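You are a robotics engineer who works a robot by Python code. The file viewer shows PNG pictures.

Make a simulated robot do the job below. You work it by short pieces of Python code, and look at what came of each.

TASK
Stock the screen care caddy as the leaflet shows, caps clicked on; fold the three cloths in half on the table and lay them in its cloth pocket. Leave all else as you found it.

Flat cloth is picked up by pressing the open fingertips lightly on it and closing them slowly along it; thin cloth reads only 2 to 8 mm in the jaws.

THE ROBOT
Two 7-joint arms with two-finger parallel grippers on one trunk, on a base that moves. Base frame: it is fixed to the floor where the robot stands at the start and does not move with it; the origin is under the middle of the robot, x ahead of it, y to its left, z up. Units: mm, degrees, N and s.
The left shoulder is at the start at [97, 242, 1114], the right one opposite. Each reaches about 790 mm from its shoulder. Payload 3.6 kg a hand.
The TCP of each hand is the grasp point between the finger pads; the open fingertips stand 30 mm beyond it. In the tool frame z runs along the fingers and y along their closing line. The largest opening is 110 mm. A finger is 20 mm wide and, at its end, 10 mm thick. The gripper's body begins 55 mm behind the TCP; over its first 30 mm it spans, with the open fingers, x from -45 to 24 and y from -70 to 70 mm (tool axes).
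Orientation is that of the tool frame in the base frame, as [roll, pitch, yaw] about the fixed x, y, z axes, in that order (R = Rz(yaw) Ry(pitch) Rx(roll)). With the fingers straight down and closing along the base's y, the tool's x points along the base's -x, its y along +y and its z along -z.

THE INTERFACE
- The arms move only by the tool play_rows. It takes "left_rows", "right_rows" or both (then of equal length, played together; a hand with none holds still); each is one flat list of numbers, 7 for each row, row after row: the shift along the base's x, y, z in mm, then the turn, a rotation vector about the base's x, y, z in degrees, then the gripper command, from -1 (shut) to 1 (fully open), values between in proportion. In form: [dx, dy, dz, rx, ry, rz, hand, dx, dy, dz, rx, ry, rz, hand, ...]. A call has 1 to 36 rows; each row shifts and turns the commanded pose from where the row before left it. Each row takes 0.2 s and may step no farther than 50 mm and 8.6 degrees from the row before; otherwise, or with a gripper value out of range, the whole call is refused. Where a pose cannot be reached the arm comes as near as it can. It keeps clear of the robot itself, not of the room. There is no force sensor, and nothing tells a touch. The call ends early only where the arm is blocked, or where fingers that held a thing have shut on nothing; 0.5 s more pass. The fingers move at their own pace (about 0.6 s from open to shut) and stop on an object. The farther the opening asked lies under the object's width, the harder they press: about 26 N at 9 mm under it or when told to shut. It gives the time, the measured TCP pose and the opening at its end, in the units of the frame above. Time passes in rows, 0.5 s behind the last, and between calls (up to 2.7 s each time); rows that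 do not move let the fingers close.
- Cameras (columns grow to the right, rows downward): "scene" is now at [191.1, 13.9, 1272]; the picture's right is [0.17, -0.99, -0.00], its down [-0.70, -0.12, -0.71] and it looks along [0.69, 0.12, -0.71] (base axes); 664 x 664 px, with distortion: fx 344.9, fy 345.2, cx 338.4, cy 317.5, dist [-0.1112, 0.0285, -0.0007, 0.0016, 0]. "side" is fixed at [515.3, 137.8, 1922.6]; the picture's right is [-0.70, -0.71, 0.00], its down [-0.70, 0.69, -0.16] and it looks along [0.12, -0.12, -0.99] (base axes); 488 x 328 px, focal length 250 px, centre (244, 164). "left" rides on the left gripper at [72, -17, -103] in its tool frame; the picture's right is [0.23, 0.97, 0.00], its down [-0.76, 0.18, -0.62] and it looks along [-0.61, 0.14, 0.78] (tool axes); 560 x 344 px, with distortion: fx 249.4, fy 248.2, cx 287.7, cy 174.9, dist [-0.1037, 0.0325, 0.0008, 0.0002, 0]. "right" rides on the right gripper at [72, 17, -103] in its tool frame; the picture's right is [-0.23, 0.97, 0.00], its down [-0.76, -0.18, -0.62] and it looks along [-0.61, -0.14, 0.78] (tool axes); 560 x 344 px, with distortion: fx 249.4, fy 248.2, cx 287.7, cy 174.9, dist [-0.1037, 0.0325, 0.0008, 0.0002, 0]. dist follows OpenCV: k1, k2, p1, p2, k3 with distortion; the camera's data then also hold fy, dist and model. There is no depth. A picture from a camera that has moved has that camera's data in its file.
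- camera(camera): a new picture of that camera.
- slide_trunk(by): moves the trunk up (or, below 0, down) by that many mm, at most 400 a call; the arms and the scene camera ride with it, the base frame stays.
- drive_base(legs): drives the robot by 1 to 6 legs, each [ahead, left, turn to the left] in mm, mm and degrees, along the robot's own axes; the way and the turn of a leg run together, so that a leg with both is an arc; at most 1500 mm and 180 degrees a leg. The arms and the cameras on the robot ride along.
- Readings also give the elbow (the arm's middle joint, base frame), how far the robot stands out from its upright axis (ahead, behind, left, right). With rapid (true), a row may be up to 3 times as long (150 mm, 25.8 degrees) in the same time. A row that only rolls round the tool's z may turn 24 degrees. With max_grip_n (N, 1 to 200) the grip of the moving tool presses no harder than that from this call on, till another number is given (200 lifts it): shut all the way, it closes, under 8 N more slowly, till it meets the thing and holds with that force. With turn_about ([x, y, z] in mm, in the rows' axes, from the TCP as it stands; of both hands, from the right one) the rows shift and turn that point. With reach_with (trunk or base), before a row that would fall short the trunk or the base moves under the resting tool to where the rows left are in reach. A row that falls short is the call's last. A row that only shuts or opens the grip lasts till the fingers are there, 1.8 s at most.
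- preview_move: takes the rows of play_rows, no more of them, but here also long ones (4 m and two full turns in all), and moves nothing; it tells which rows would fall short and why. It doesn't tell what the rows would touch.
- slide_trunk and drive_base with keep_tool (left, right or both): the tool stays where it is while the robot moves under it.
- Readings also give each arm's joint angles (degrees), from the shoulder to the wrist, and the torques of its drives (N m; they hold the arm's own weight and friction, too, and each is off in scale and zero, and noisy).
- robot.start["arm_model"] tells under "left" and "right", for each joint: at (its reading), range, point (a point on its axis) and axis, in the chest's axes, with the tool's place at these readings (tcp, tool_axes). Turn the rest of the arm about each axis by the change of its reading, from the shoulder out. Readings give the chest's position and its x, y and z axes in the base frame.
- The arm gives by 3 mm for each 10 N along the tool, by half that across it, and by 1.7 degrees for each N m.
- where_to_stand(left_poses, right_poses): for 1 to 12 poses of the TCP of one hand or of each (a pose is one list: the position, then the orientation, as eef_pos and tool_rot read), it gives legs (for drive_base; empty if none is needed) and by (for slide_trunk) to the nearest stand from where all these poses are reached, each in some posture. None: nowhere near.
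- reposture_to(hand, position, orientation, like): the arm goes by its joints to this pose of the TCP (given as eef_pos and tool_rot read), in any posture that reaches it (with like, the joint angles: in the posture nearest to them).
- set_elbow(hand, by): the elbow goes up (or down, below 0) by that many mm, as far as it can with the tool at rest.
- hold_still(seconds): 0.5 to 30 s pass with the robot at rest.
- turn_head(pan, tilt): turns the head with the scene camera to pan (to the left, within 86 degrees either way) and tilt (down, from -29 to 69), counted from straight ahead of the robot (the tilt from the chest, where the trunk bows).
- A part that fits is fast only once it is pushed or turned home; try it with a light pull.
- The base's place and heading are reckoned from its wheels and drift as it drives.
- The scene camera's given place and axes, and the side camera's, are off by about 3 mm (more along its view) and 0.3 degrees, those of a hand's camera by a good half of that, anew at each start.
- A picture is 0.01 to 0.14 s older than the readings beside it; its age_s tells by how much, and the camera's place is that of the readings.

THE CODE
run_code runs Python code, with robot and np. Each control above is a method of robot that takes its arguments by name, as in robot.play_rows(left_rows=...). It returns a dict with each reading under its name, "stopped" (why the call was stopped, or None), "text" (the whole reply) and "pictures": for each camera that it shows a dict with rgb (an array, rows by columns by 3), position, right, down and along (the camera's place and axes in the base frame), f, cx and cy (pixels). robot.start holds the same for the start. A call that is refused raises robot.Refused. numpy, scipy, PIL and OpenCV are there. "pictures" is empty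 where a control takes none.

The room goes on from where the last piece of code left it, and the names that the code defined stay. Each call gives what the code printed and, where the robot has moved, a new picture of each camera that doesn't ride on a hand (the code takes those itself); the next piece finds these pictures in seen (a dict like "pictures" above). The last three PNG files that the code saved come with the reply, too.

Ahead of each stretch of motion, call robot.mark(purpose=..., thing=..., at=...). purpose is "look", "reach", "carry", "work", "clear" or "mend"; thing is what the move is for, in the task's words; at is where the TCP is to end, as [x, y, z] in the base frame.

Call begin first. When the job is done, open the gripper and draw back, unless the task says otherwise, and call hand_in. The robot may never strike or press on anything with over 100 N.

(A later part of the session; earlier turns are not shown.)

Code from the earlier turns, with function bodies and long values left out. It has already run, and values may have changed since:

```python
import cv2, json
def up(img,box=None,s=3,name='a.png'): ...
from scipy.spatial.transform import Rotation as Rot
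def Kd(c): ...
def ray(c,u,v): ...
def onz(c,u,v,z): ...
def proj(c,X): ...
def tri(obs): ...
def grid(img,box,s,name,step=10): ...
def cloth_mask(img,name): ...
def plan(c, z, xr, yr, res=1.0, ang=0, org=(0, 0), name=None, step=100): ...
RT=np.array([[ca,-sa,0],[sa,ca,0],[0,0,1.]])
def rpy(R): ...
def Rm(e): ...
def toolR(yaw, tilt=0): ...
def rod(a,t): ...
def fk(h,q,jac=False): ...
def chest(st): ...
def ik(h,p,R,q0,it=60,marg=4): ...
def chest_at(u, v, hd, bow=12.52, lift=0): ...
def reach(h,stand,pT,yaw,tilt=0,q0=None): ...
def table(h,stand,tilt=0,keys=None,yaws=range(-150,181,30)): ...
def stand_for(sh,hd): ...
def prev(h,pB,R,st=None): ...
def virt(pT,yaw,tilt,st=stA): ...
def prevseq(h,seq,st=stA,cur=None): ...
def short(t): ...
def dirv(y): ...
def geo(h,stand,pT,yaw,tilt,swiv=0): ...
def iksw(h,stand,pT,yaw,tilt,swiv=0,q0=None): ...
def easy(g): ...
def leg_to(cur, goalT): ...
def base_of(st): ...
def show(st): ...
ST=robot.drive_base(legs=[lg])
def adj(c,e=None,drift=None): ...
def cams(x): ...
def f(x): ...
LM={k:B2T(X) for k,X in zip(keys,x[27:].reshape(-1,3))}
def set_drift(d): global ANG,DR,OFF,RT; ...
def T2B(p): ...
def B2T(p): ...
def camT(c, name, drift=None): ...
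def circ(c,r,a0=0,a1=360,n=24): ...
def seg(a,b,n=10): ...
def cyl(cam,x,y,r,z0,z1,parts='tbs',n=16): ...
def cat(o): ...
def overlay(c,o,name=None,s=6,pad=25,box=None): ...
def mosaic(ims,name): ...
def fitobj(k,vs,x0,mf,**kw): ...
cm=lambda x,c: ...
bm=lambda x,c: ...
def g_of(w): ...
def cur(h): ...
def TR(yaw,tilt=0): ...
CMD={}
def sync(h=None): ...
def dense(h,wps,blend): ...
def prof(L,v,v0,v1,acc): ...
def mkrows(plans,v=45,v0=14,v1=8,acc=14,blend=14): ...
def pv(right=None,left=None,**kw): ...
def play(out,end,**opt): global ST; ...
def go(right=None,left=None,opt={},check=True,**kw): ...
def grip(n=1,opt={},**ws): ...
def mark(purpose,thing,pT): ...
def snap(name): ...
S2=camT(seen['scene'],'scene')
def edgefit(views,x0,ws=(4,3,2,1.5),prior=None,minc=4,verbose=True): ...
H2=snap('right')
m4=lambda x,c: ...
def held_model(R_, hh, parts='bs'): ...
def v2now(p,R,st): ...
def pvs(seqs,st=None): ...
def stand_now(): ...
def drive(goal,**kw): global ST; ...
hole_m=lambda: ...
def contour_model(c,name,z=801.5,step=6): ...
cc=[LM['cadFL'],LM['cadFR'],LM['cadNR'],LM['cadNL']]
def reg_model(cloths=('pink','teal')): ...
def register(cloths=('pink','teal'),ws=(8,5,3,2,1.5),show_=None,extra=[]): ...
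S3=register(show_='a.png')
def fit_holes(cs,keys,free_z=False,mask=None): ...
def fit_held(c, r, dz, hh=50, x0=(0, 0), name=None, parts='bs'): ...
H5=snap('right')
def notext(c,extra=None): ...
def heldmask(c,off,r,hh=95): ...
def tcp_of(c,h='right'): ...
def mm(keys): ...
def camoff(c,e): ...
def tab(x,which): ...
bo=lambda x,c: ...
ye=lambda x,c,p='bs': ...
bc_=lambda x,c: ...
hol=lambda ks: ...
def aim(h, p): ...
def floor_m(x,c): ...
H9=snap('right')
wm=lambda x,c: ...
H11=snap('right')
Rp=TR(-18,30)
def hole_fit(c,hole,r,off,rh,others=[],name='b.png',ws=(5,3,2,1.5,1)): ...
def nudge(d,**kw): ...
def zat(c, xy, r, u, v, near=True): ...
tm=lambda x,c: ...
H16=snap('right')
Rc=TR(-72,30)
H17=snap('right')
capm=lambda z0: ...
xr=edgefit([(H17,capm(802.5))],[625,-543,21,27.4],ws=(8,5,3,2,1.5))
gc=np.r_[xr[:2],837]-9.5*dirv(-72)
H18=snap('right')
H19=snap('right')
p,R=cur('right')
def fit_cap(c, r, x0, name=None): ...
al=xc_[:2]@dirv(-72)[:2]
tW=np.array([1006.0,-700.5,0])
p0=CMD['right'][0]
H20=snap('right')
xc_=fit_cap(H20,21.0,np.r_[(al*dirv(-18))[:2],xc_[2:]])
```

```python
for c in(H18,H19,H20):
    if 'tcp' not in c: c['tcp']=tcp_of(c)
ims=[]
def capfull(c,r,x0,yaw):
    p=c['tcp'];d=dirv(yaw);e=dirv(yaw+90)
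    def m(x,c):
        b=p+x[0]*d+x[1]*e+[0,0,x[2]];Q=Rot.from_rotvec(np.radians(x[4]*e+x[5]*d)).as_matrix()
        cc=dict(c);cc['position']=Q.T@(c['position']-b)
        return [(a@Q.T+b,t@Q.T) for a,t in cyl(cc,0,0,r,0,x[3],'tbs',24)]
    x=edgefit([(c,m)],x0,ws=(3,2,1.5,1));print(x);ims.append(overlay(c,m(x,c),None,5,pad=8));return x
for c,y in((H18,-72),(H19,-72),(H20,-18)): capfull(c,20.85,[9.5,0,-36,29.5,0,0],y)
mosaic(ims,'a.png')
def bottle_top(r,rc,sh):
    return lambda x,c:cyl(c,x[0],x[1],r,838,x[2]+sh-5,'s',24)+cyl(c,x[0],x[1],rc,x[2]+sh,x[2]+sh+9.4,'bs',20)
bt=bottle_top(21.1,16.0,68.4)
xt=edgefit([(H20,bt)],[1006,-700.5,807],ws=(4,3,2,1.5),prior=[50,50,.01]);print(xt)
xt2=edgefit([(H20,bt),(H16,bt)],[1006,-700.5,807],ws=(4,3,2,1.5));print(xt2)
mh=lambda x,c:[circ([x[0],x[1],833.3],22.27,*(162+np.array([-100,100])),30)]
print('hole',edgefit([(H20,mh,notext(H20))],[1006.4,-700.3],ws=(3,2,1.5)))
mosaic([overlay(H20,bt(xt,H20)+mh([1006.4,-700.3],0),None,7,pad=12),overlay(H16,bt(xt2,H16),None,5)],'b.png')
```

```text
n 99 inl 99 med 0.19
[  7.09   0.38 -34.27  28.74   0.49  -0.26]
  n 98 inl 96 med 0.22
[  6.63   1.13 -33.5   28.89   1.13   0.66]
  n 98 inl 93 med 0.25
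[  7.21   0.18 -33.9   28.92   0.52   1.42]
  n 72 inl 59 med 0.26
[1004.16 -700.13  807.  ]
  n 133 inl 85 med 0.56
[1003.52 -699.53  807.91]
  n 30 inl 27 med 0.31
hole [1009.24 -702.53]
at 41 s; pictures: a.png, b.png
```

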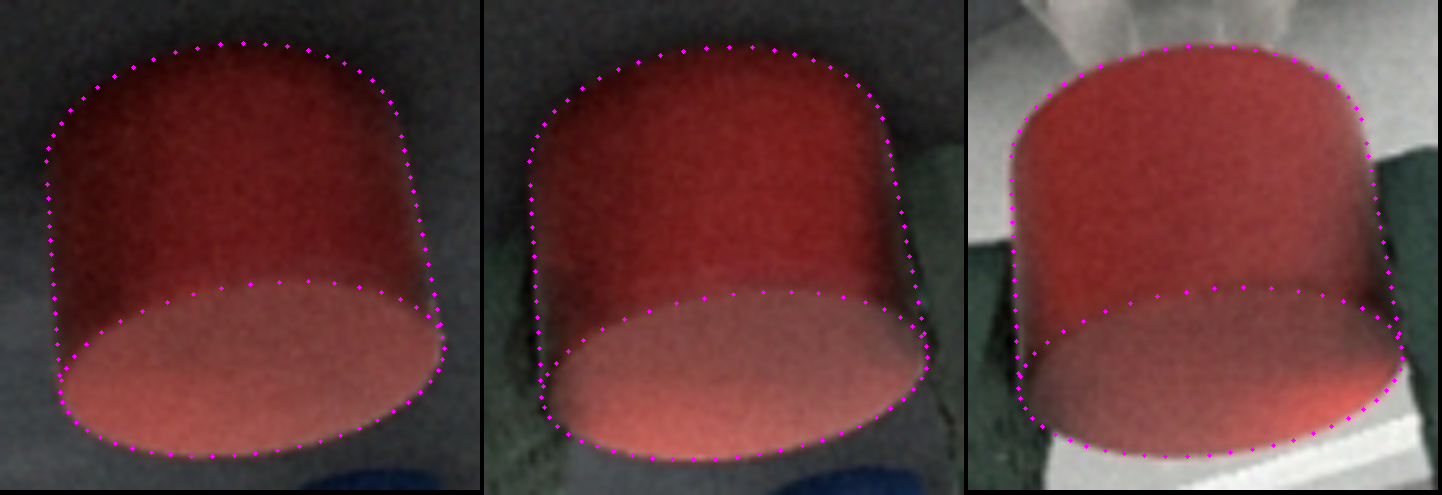

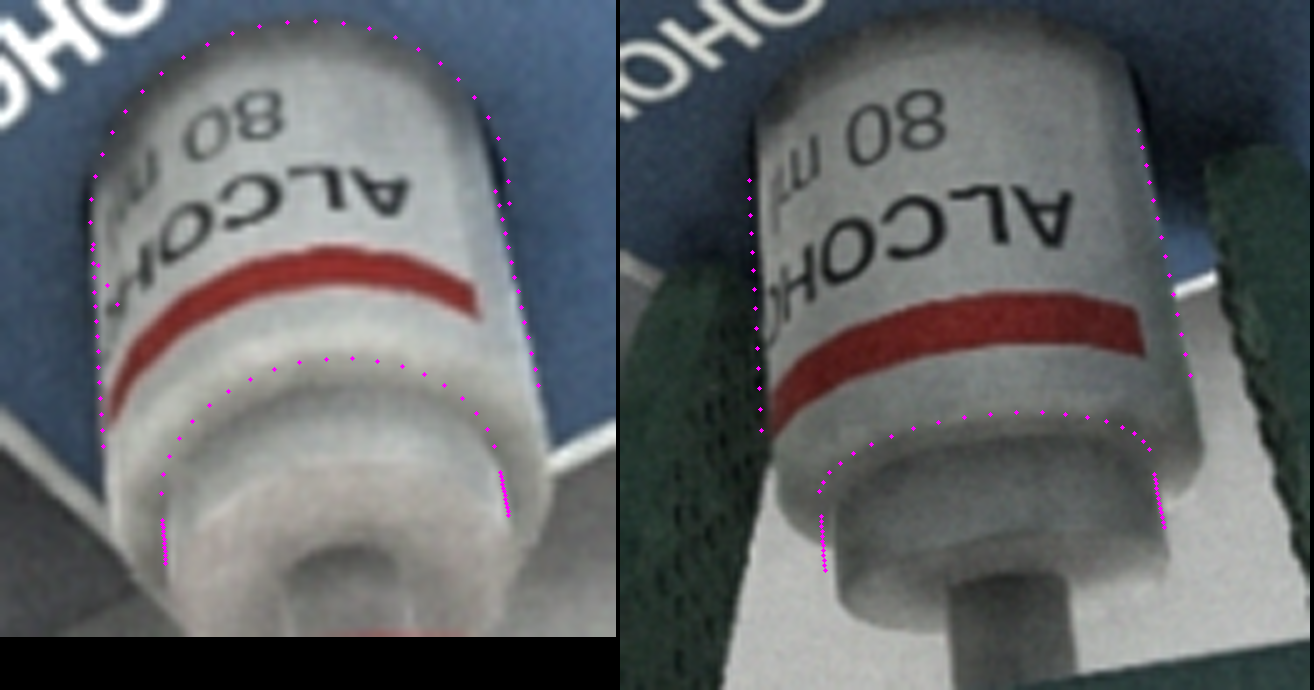

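```python
CL0={k:contour_model(S3,k) for k in('pink','teal')}
def sub(o,f):
    a,b=o;k=f(a);return a[k],b[k]
pk=sub(CL0['pink'],lambda a:a[:,1]<-470)
rc_=lambda x,c:cyl(c,x[12],x[13],x[14],800,800+x[15],'tbs',24)
b2=lambda x,c:cyl(c,x[16],x[17],x[18],800,800+x[19],'tbs',16)
ye2=lambda x,c:cyl(c,650.1,-758.3,14,800,830,'b',12)
cadf=lambda x,c:[seg(cc[2],cc[3],20)]
x0=np.r_[np.zeros(12),624.6,-544.2,21,28.5,662.7,-659.2,16.7,28.5];x0[:3]=[0,4,-2]
V=[(lambda x:camoff(H17,x[:6]),lambda x,c:rc_(x,c)+b2(x,c)+ye2(x,c)+[pk]+hol(['h_wipes','h_blow'])),
   (lambda x:camoff(H18,x[:6]+x[6:12]),lambda x,c:rc_(x,c)+b2(x,c)+[pk]),
   (S3,lambda x,c:rc_(x,c)+b2(x,c)),(S2,lambda x,c:rc_(x,c)+b2(x,c))]
xx=edgefit(V,x0,ws=(6,4,3,2,1.5),prior=np.r_[[8,8,8,.5,.5,.5],[.5,.5,.5,.15,.15,.15],[10]*8])
print(xx[:6],xx[6:12],'\nred',xx[12:16],'bcap',xx[16:])
c=camoff(H18,xx[:6]+xx[6:12]);Q=Rot.from_rotvec(np.radians(xx[3:6]+xx[9:12])).as_matrix()
capH=H18['position']+Q.T@(np.r_[xx[12:14],800]-c['position']);d=capH-[622.21,-540.27,837.3];print(capH,'along',d@dirv(-72),'across',d@dirv(18),d[2])
mosaic([overlay(V[i][0](xx),V[i][1](xx,V[i][0](xx)),None,1.4,box=(0,0,560,260)) for i in(0,1)],'a.png')
```

```text
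n 762 inl 641 med 0.24
[-1.31  0.72 -2.35  0.37  0.27 -0.04] [ 0.16  0.24 -0.01 -0.08  0.13 -0.02] 
red [ 622.62 -545.46   20.63   28.97] bcap [ 661.51 -659.44   16.4    28.61]
[ 624.51 -546.85  803.1 ] along 6.969033990838237 across 0.1513401149604974 -34.19965863138157
at 41 s; pictures: a.png
```

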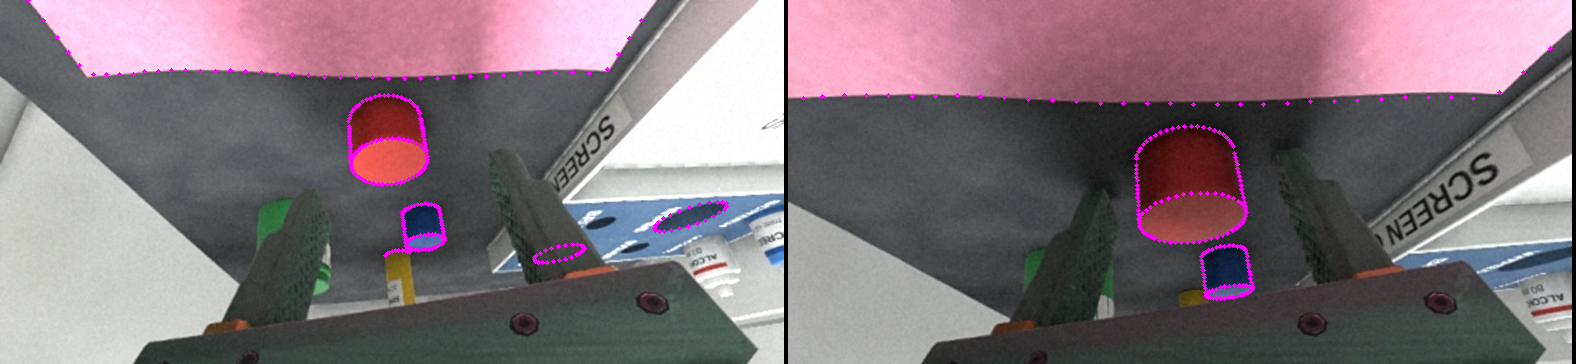

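```python
def stripe(c,x,y,r,z1,z2,a0=-35,a1=25):
    d=c['position'][:2]-[x,y];az=np.degrees(np.arctan2(d[1],d[0]))
    return [circ([x,y,z],r,az+a0,az+a1,16) for z in(z1,z2)]
xy=np.array([779.1,-245.2])
xs=edgefit([(H11,lambda x,c:stripe(c,*xy,21.1,803.3+x[0],803.3+x[1],-25,45))],[53,58],ws=(5,3,2));print('stripe',xs)
bt=lambda x,c:cyl(c,x[0],x[1],21.1,x[2]+34,x[2]+63,'s',24)+stripe(c,x[0],x[1],21.1,x[2]+xs[0],x[2]+xs[1],-25,45)
for z in(806.5,807.5,808.5): print(z,[edgefit([(c,lambda x,c:bt([*x,z],c))],[1006,-700.4],ws=(4,3,2,1.5),verbose=False) for c in(H16,H20)])
xt=edgefit([(H16,bt),(H20,bt)],[1006,-700.4,808],ws=(3,2,1.5));print(xt)
mosaic([overlay(c,bt(xt,c),None,5,pad=20) for c in(H16,H20)],'b.png')
print('cap',H20['tcp']+7.1*dirv(-18)+0.2*dirv(72)+[0,0,-34.1])
```

```text
n 31 inl 27 med 0.17
stripe [52.1  57.21]
806.5 [array([1009.82, -701.32]), array([1006.81, -701.13])]
807.5 [array([1008.17, -700.89]), array([1006.08, -700.94])]
808.5 [array([1006.49, -700.49]), array([1005.37, -700.7 ])]
  n 116 inl 79 med 0.48
[1004.93 -699.94  809.54]
cap [1002.29 -699.96  912.2 ]
at 41 s; pictures: b.png
```

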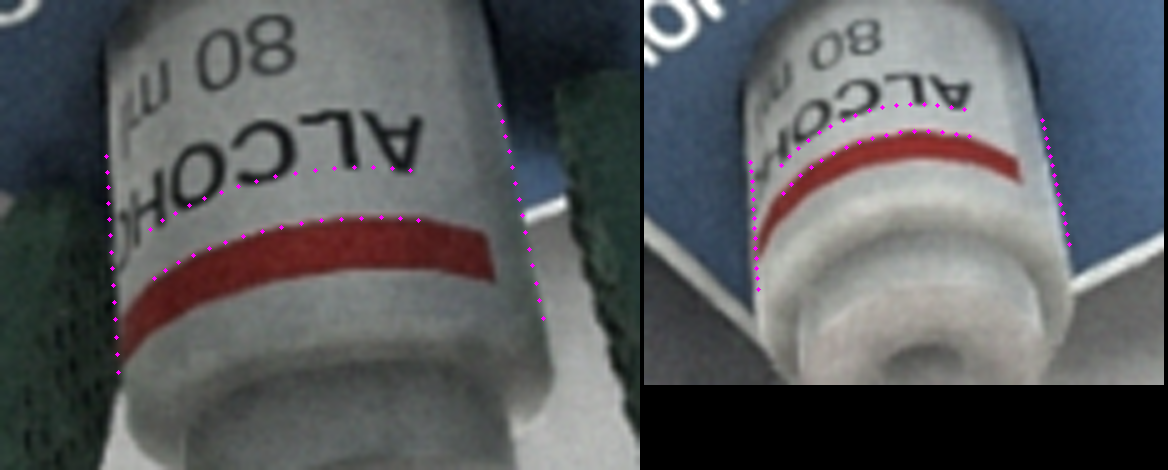

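```python
mark('work','red cap',CMD['right'][0]+[3,-0.5,-37])
p0=CMD['right'][0].copy();d=np.array([3.1,-0.7,0])
go(right=[(p0+d+[0,0,-8],None),(p0+d+[0,0,-22],None)],v=9,v0=8,v1=5,blend=0,check=False)
H21=snap('right');H21['tcp']=cur('right')[0];tq0=np.array(ST['right_joint torques']);print(tq0)
bt=lambda x,c:cyl(c,x[0],x[1],21.1,x[2]+34,x[2]+63,'s',24)+stripe(c,x[0],x[1],21.1,x[2]+57.2,x[2]+62.2,-25,25)
xt=edgefit([(H21,lambda x,c:bt([*x,808.9],c))],[1005.5,-700.5],ws=(3,2,1.5));print('bottle',xt)
ims=[];xcp=capfull(H21,20.75,[7.1,0.2,-34.1,28.9,0,0],-18)
cb=H21['tcp']+7.1*dirv(-18)+xcp[1]*dirv(72)+[0,0,-34.1];print('cap',cb)
overlay(H21,bt([*xt,808.9],H21)+cyl(H21,*cb[:2],20.7,cb[2],cb[2]+28.9),'b.png',6,pad=20)
```

```text
right 4 rows; at [ 998.87 -698.43  923.6 ] err [ 0.45 -0.7  -0.4 ] rot err [-0.02  0.22 -0.05] w 40.6 q [ 110.   40. -110.   63. -121.   70. -146.] elb [ 642. -771. 1137.]
[17.51 -0.36  6.13 -1.18 -0.16 -0.45 -0.06]
  n 60 inl 59 med 0.14
bottle [1005.2  -700.33]
  n 98 inl 89 med 0.18
[  7.33  -0.04 -33.88  29.     0.44   1.1 ]
cap [1005.61 -700.66  889.5 ]
at 42 s; pictures: scene, side, b.png
```

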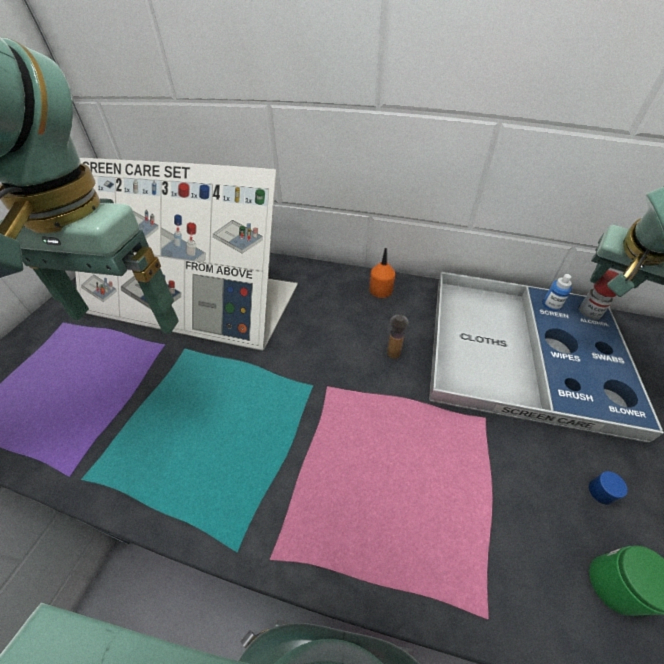

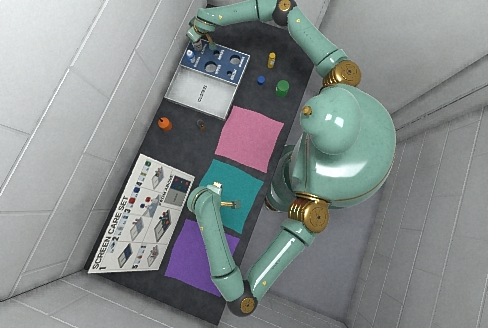

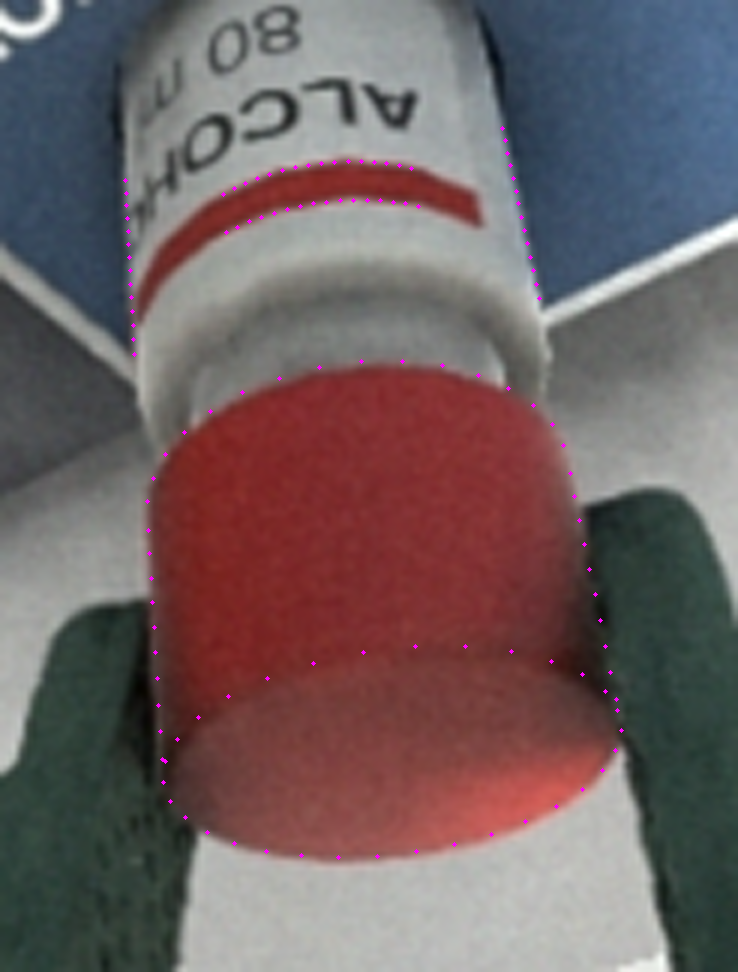

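```python
def force(tq0,h='right'):
    q=ST[h+'_joint angles'];p,R,pts,J=fk(h,q,True);Rc_=RT.T@np.array(ST['chest axes']).T
    dt=np.array(ST[h+'_joint torques'])-tq0
    return dt
nudge(np.array([-0.3,0.3,-12.4]),v=4,v0=4,v1=3)
print(force(tq0))
H22=snap('right');H22['tcp']=cur('right')[0]
ims=[];xcp=capfull(H22,20.75,[7.1,0.2,-34.1,28.9,0,0],-18)
print('bottle',edgefit([(H22,lambda x,c:bt([*x,808.9],c))],[1005.5,-700.5],ws=(3,2,1.5)))
up(H22,(200,20,380,200),5,'b.png')
```

```text
right 4 rows; at [ 998.35 -698.1   912.1 ] err [ 0.24 -0.67  0.5 ] rot err [-0.05  0.12 -0.05] w 40.6 q [ 109.   40. -110.   63. -121.   68. -145.] elb [ 642. -770. 1131.]
[-0.8   0.1  -1.12 -0.47 -0.03  0.23  0.08]
  n 95 inl 87 med 0.18
[  8.62  -0.33 -35.56  30.     0.63   0.03]
  n 59 inl 55 med 0.13
bottle [1004.9 -700.6]
at 43 s; pictures: scene, side, b.png
```

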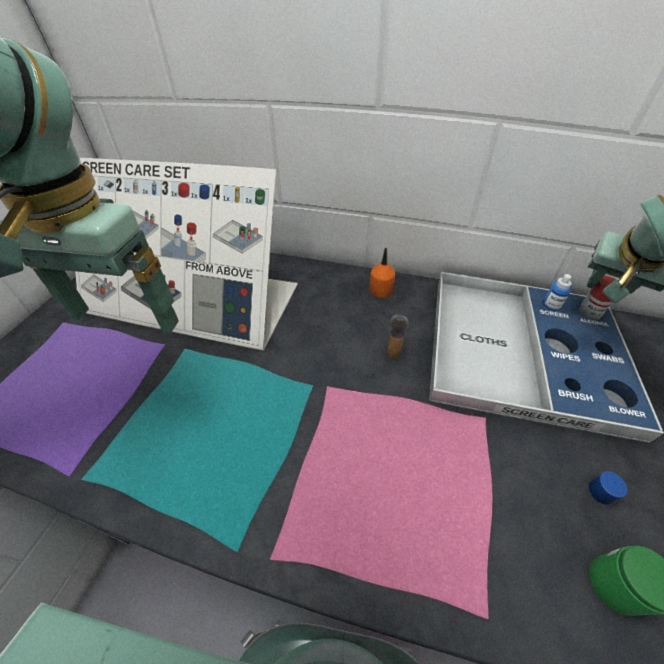

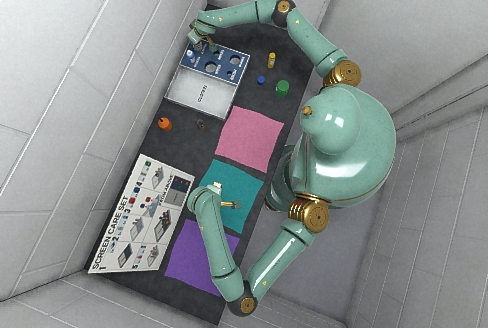

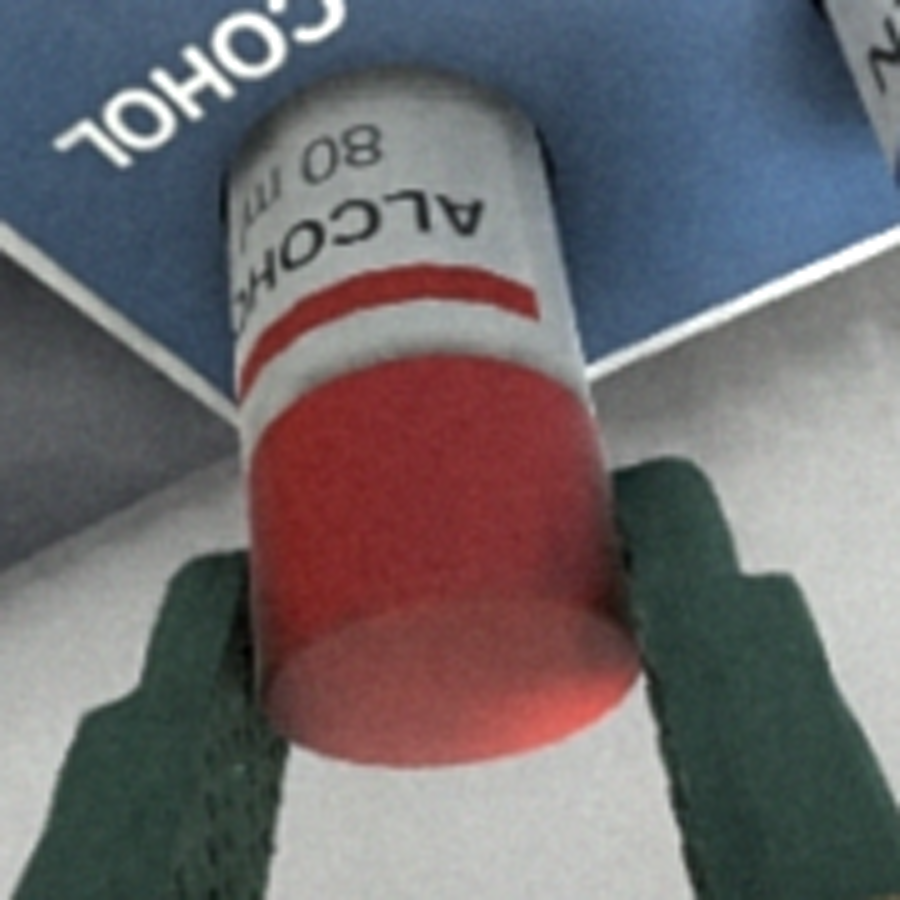

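```python
pseat=CMD['right'][0].copy()
nudge(np.array([0,0,-7.])+1.3*dirv(-18),v=3,v0=3,v1=2)
print(force(tq0))
H23=snap('right');H23['tcp']=cur('right')[0]
ims=[];xcp=capfull(H23,20.75,[7.1,0.2,-34.1,28.9,0,0],-18)
print('bottle',edgefit([(H23,lambda x,c:bt([*x,808.9],c))],[1005.5,-700.5],ws=(3,2,1.5)))
crop=lambda c,b=(200,20,380,200),s=4:cv2.resize(c['rgb'][b[1]:b[3],b[0]:b[2]],None,fx=s,fy=s,interpolation=cv2.INTER_CUBIC)
mosaic([crop(H22),crop(H23)],'b.png')
```

```text
right 3 rows; at [ 998.59 -698.31  910.8 ] err [-0.76 -0.48  6.2 ] rot err [-0.03 -0.1  -0.1 ] w 40.6 q [ 109.   39. -110.   62. -121.   68. -145.] elb [ 642. -769. 1130.]
[-7.15 -0.03 -3.34  0.73  0.54  0.56  0.12]
  n 93 inl 82 med 0.21
[  8.15  -0.18 -34.93  29.53   0.89   0.21]
  n 59 inl 56 med 0.14
bottle [1005.17 -700.49]
at 44 s; pictures: scene, side, b.png
```

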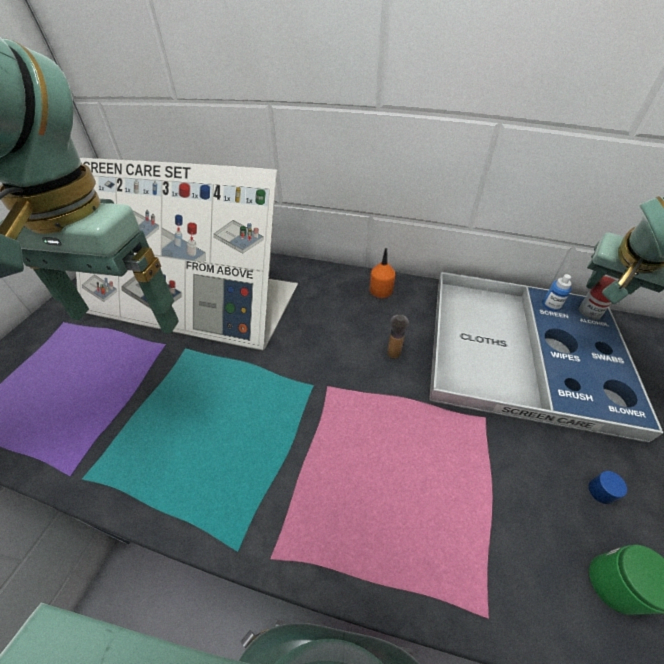

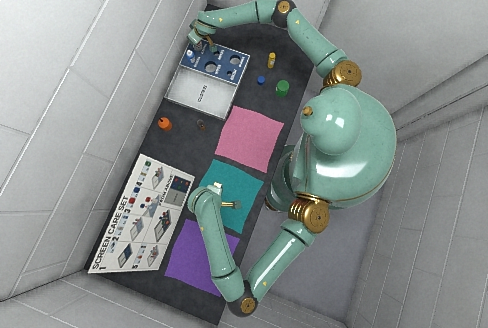

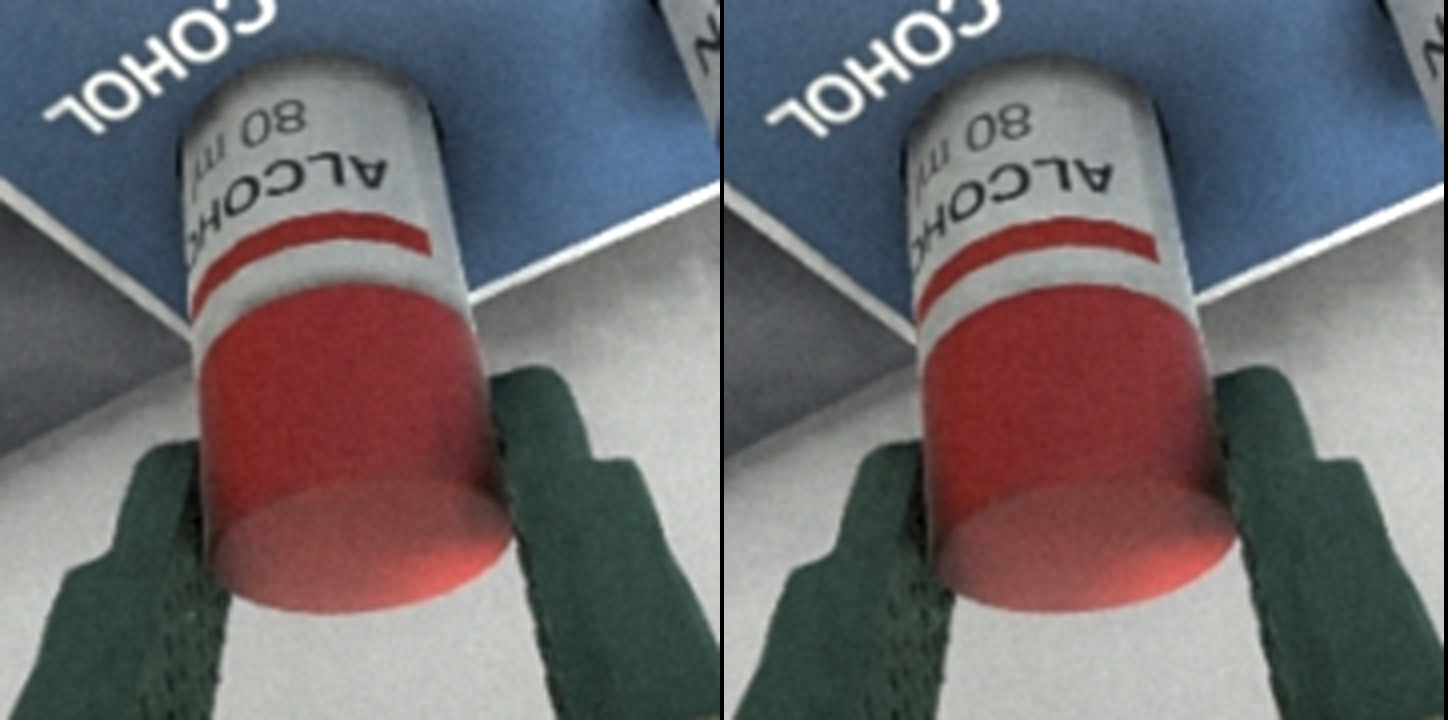

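```python
go(right=[(pseat+[0,0,5],None)],v=6,v0=5,v1=4,check=False)
print(force(tq0))
H24=snap('right');H24['tcp']=cur('right')[0]
mosaic([crop(H23),crop(H24)],'b.png')
```

```text
right 3 rows; at [ 998.32 -697.43  916.4 ] err [ 0.2  -0.01 -0.2 ] rot err [-0.02  0.22 -0.15] w 40.6 q [ 110.   40. -110.   63. -121.   69. -145.] elb [ 641. -770. 1134.]
[ 0.27 -0.37 -0.57 -0.35 -0.08 -0.03  0.  ]
at 45 s; pictures: scene, side, b.png
```

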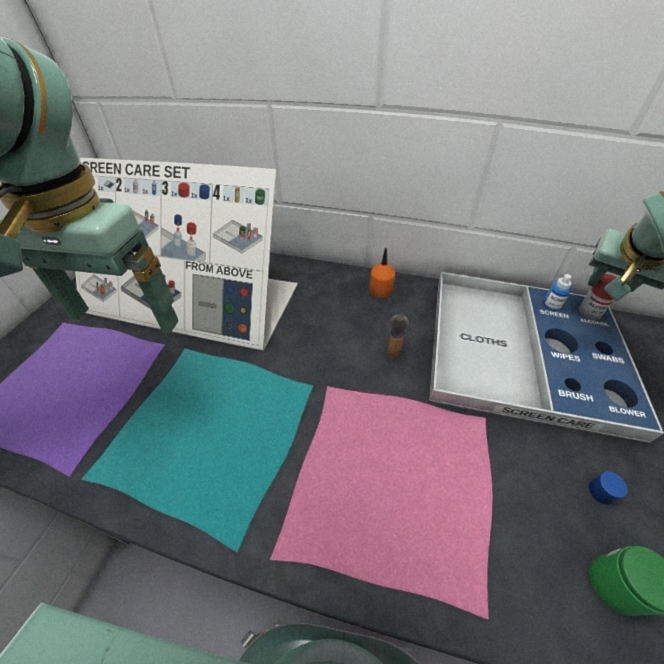

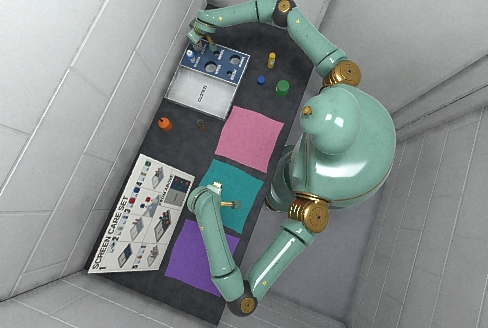

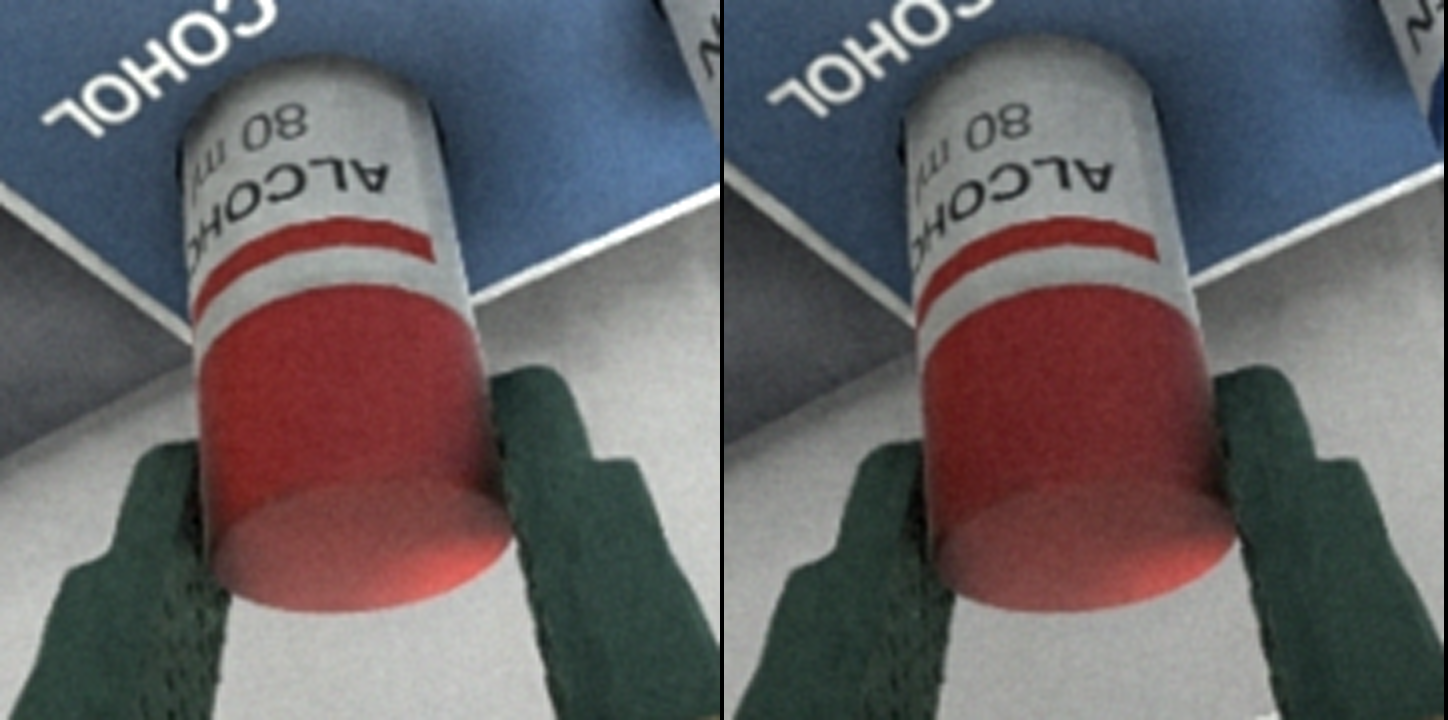

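```python
go(right=[(pseat+[0.2,-0.4,-1.2],None)],v=4,v0=4,v1=3,check=False)
mark('clear','red cap',CMD['right'][0]-70*Rp[:,2])
grip(right=g_of(58))
Rc=TR(-80,30);gc=np.array([664,-660.5,837.3])-7.5*dirv(-80)
mark('reach','blue cap',gc)
go(right=[(CMD['right'][0]-65*Rp[:,2],None),([770,-640,945],TR(-60,30)),(gc-62*Rc[:,2],Rc)])
H25=snap('right')
xr=edgefit([(H25,capm(803))],[664,-660.5,16.5,28.7],ws=(8,5,3,2,1.5));print(xr)
overlay(H25,capm(803)(xr,H25),'b.png',2.5,box=(0,0,560,344))
```

```text
right 2 rows; at [ 998.43 -697.92  910.9 ] err [ 0.12 -0.09  0.5 ] rot err [-0.1   0.24 -0.1 ] w 40.6 q [ 109.   39. -110.   63. -121.   68. -145.] elb [ 642. -770. 1131.]
right 1 rows; at [ 998.17 -698.02  910.4 ] err [-0.14 -0.2  -0.  ] rot err [-0.13  0.15 -0.1 ] w 57.5 q [ 109.   40. -110.   63. -121.   68. -145.] elb [ 642. -770. 1131.]
right 13 rows; at [ 656.88 -623.35  890.5 ] err [-0.44 -0.77 -0.49] rot err [-0.2  -0.03 -0.1 ] w 57.5 q [ 116.   46. -118.  134. -143.  125.  -51.] elb [ 620. -800. 1155.]
  n 84 inl 79 med 0.17
[ 663.94 -661.45   16.75   28.67]
at 49 s; pictures: scene, side, b.png
```

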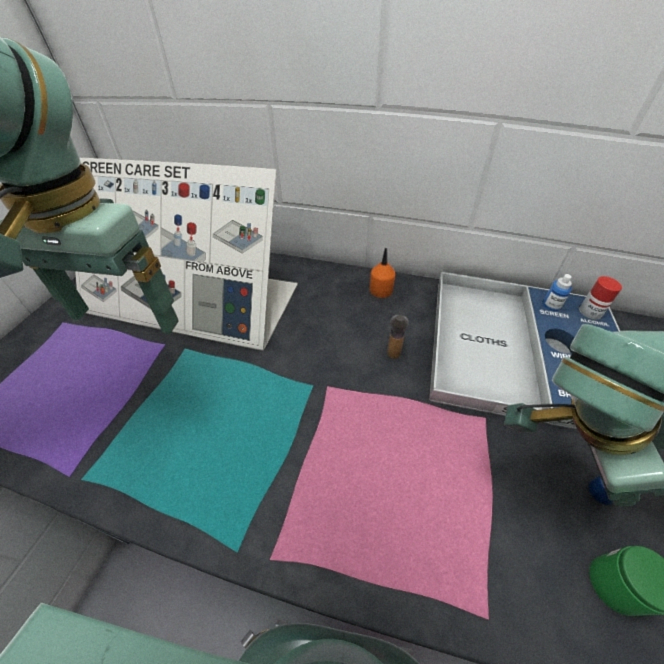

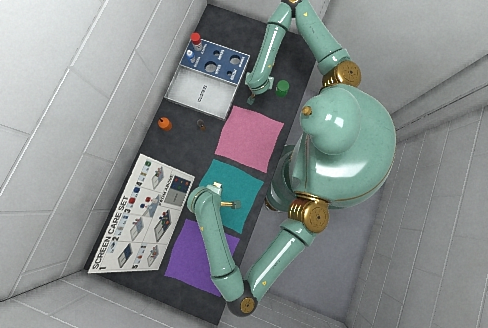

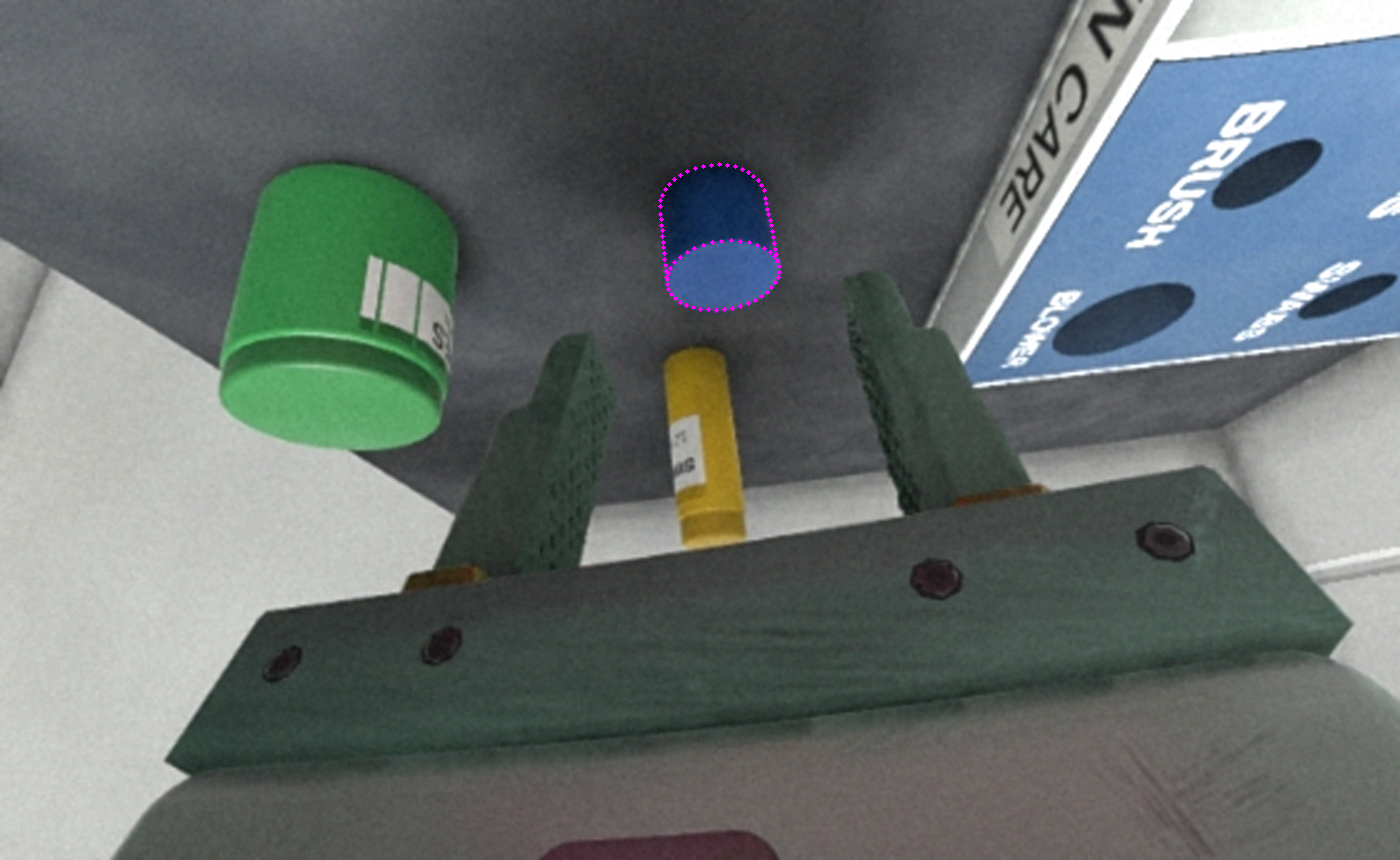

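```python
gc=np.r_[xr[:2],837.2]-7.3*dirv(-80)+[0.2,0.5,0]
go(right=[(gc,Rc)],v=25)
H26=snap('right');H26['tcp']=cur('right')[0]
xr2=edgefit([(H26,capm(803))],xr,ws=(4,3,2,1.5));d=np.r_[xr2[:2],803]-H26['tcp'];print(xr2,'along',d@dirv(-80),'across',d@dirv(10),d[2])
assert abs(d@dirv(10))<3
grip(right=-1)
Rp=TR(-24,30);tB=np.array([1005.0,-625.4,0]);al=d@dirv(-80)
mark('carry','blue cap',tB-al*dirv(-24)+[0,0,917])
p0=CMD['right'][0]
go(right=[(p0+[5,10,60],None),([820,-625,950],TR(-50,30)),(tB-al*dirv(-24)+[0,0,953],Rp)],v0=10)
H27=snap('right');H27['tcp']=cur('right')[0]
ims=[];capfull(H26,16.7,[al,0,-34.2,28.9,0,0],-80);xcp=capfull(H27,16.7,[al,0,-34.2,28.9,0,0],-24)
up(H27,(170,0,400,200),5,'b.png')
```

```text
right 4 rows; at [ 662.55 -654.43  836.8 ] err [-0.33 -0.67 -0.4 ] rot err [-0.02  0.09 -0.05] w 57.5 q [ 111.   50. -124.  131. -150.  117.  -50.] elb [ 608. -819. 1126.]
  n 84 inl 73 med 0.28
[ 663.84 -660.17   16.38   29.11] along 5.880995401166782 across 0.2737087186768045 -33.799999999999955
right 1 rows; at [ 662.91 -654.59  837.3 ] err [ 0.04 -0.83  0.1 ] rot err [-0.03  0.17 -0.1 ] w 33.0 q [ 111.   50. -124.  131. -150.  117.  -51.] elb [ 608. -820. 1127.]
right 13 rows; at [ 999.7  -624.43  952.5 ] err [ 0.08 -1.42 -0.5 ] rot err [0.04 0.09 0.1 ] w 33.0 q [ 113.   30. -111.   62. -124.   79. -136.] elb [ 661. -723. 1155.]
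  n 100 inl 98 med 0.25
[  8.86  -0.18 -35.98  29.92  -0.45  -0.31]
  n 94 inl 82 med 0.23
[  5.77  -0.23 -33.94  29.1    1.47  -1.17]
at 55 s; pictures: scene, side, b.png
```

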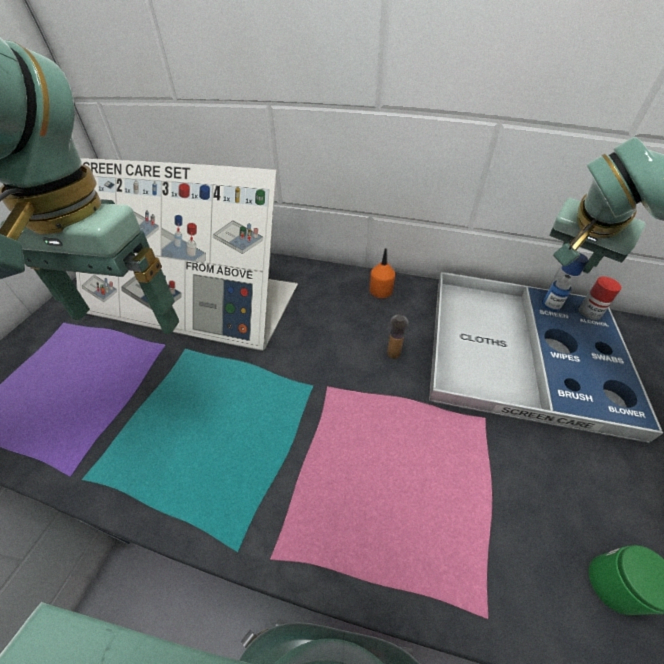

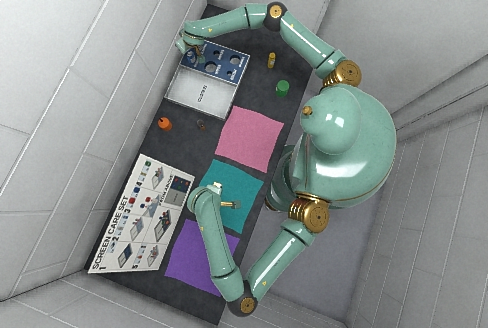

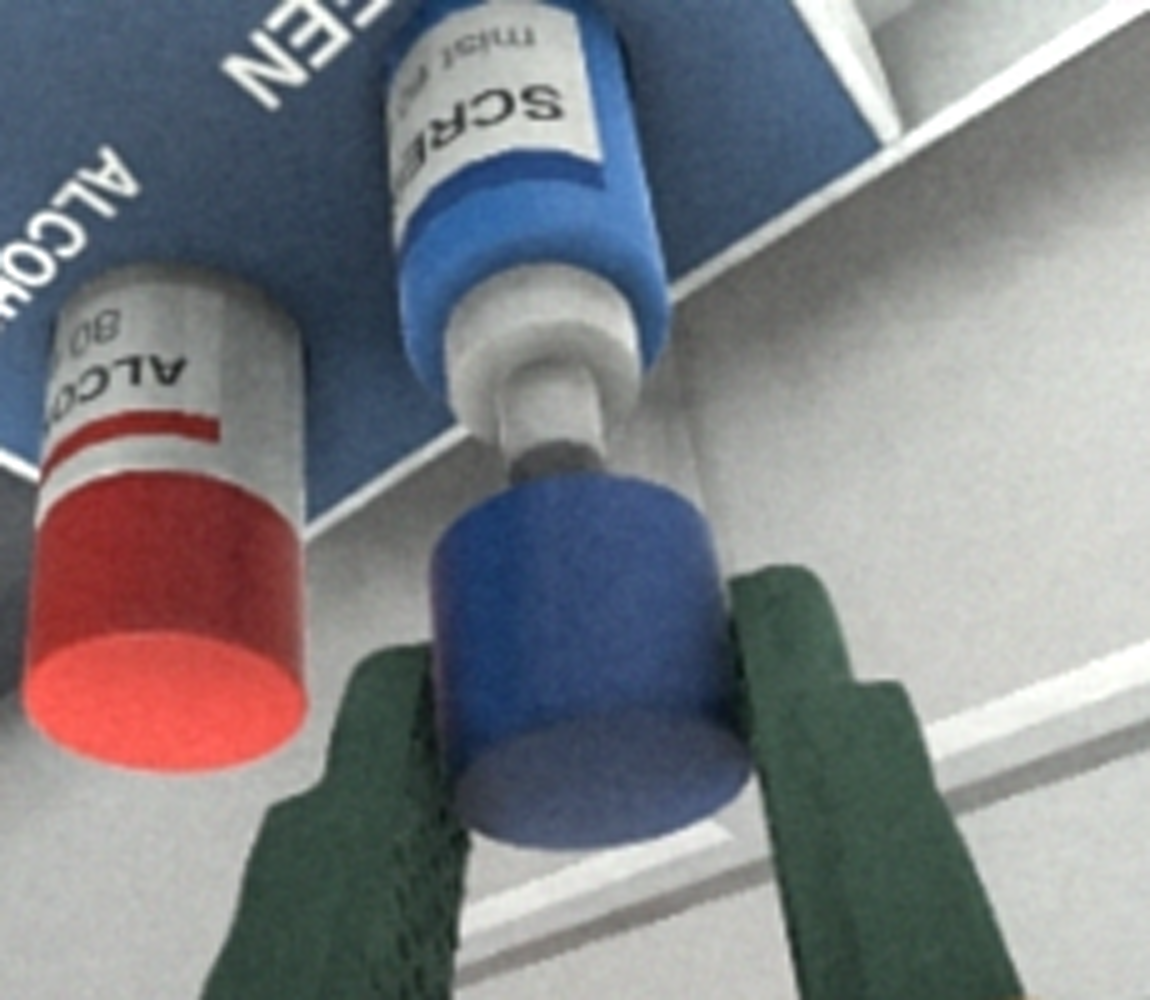

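```python
xy=np.array([518.95,-804.35]);z0=802.3
zs=[zat(H2,xy,17.2,u,v)-z0 for u,v in((294,150),(294,162))]+[zat(H2,xy,12,297,183)-z0];print(zs)
fb=lambda x,c,z1,z2,z3,rc:stripe(c,x[0],x[1],17.2,x[2]+z1,x[2]+z2,-35,30)+cyl(c,x[0],x[1],rc,x[2]+z3,x[2]+z3+9.4,'bs',20)+cyl(c,x[0],x[1],17.2,x[2]+40,x[2]+70,'s',20)
zz=edgefit([(c,lambda x,c:fb([*xy,z0],c,*x)) for c in(H2,)],[*zs,12],ws=(3,2,1.5));print(zz)
for z in(806.5,807.5,808.5): print(z,[edgefit([(c,lambda x,c:fb([*x,z],c,*zz))],[1005,-625.4],ws=(4,3,2,1.5),verbose=False) for c in(H9,H27)])
xt=edgefit([(c,lambda x,c:fb(x,c,*zz)) for c in(H9,H27)],[1005,-625.4,807.3],ws=(3,2,1.5));print(xt)
mosaic([overlay(c,fb(xt,c,*zz),None,5,pad=20) for c in(H9,H27)],'b.png')
cb=H27['tcp']+6.3*dirv(-24)-0.2*dirv(66)+[0,0,-34.2];print('cap',cb)
```

```text
[np.float64(63.753064532045755), np.float64(69.48260610487728), np.float64(77.21142787509757)]
  n 96 inl 82 med 0.19
[63.3  69.14 77.37 12.1 ]
806.5 [array([1006.59, -626.61]), array([1003.02, -625.98])]
807.5 [array([1004.94, -625.57]), array([1002.38, -625.59])]
808.5 [array([1003.19, -624.54]), array([1001.73, -625.2 ])]
  n 169 inl 135 med 0.29
[1001.49 -624.95  808.96]
cap [1005.38 -627.17  918.3 ]
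at 55 s; pictures: b.png
```

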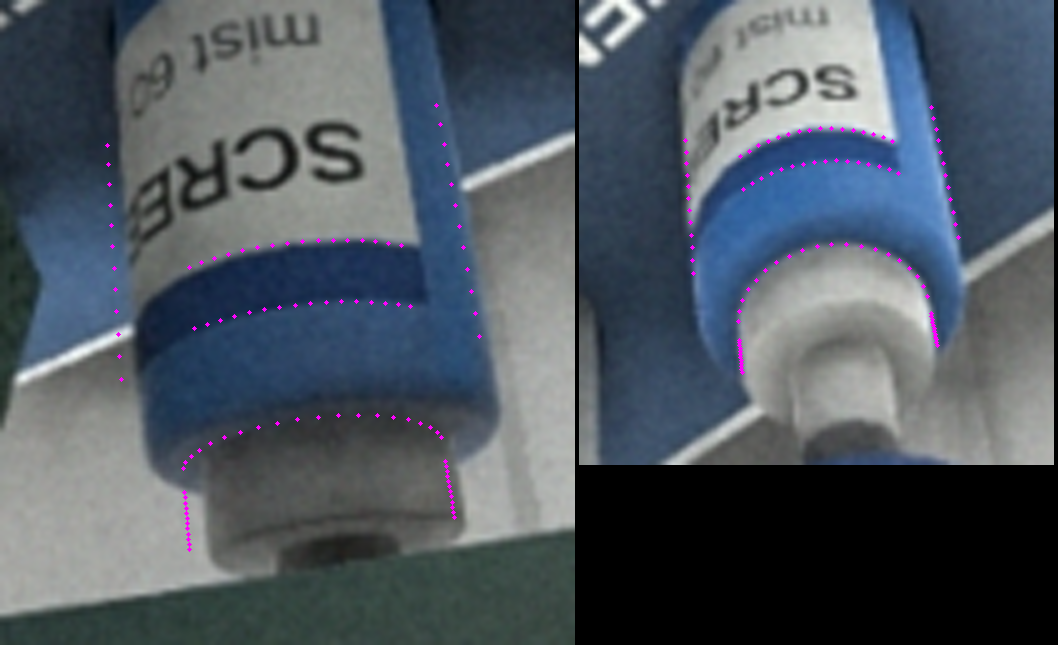

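```python
m=lambda x,c:cyl(c,x[0],x[1],20.7,x[2],x[2]+29,'tbs',24)
print('red cap',edgefit([(H27,m)],[1004,-700.5,876.5],ws=(4,3,2,1.5)))
for z in (875.5,876.5,877.5): print(z,edgefit([(H27,lambda x,c:cyl(c,x[0],x[1],x[2],z,z+29,'tbs',24))],[1004,-700.5,20.7],ws=(4,3,2,1.5),verbose=False))
# inner edge of the white rim round the blue panel, as seen in the earlier and the present picture
def panel(x,c): return [seg([x[0],-745,833.3],[x[0]+x[3]*40,-600,833.3],30),seg([1000,x[1],833.3],[1045,x[1],833.3],10),seg([960,x[2],833.3],[1045,x[2],833.3],14)]
for c in(H5,H27):
    print([np.round(onz(c,*p,833.3),1) for p in ([(217.5,128.5),(355,46.5)] if c is H5 else [(347.5,29.3)])])
mosaic([crop(H5,(320,0,400,80),8),crop(H27,(320,0,400,80),8)],'a.png')
```

```text
n 100 inl 95 med 0.15
red cap [1004.81 -702.26  875.96]
875.5 [1005.28 -702.87   20.84]
876.5 [1004.32 -701.6    20.61]
877.5 [1003.33 -700.31   20.39]
[array([1053. , -739.8,  833.3]), array([1050.8, -584.2,  833.3])]
[array([1049.4, -584.9,  833.3])]
at 55 s; pictures: a.png
```

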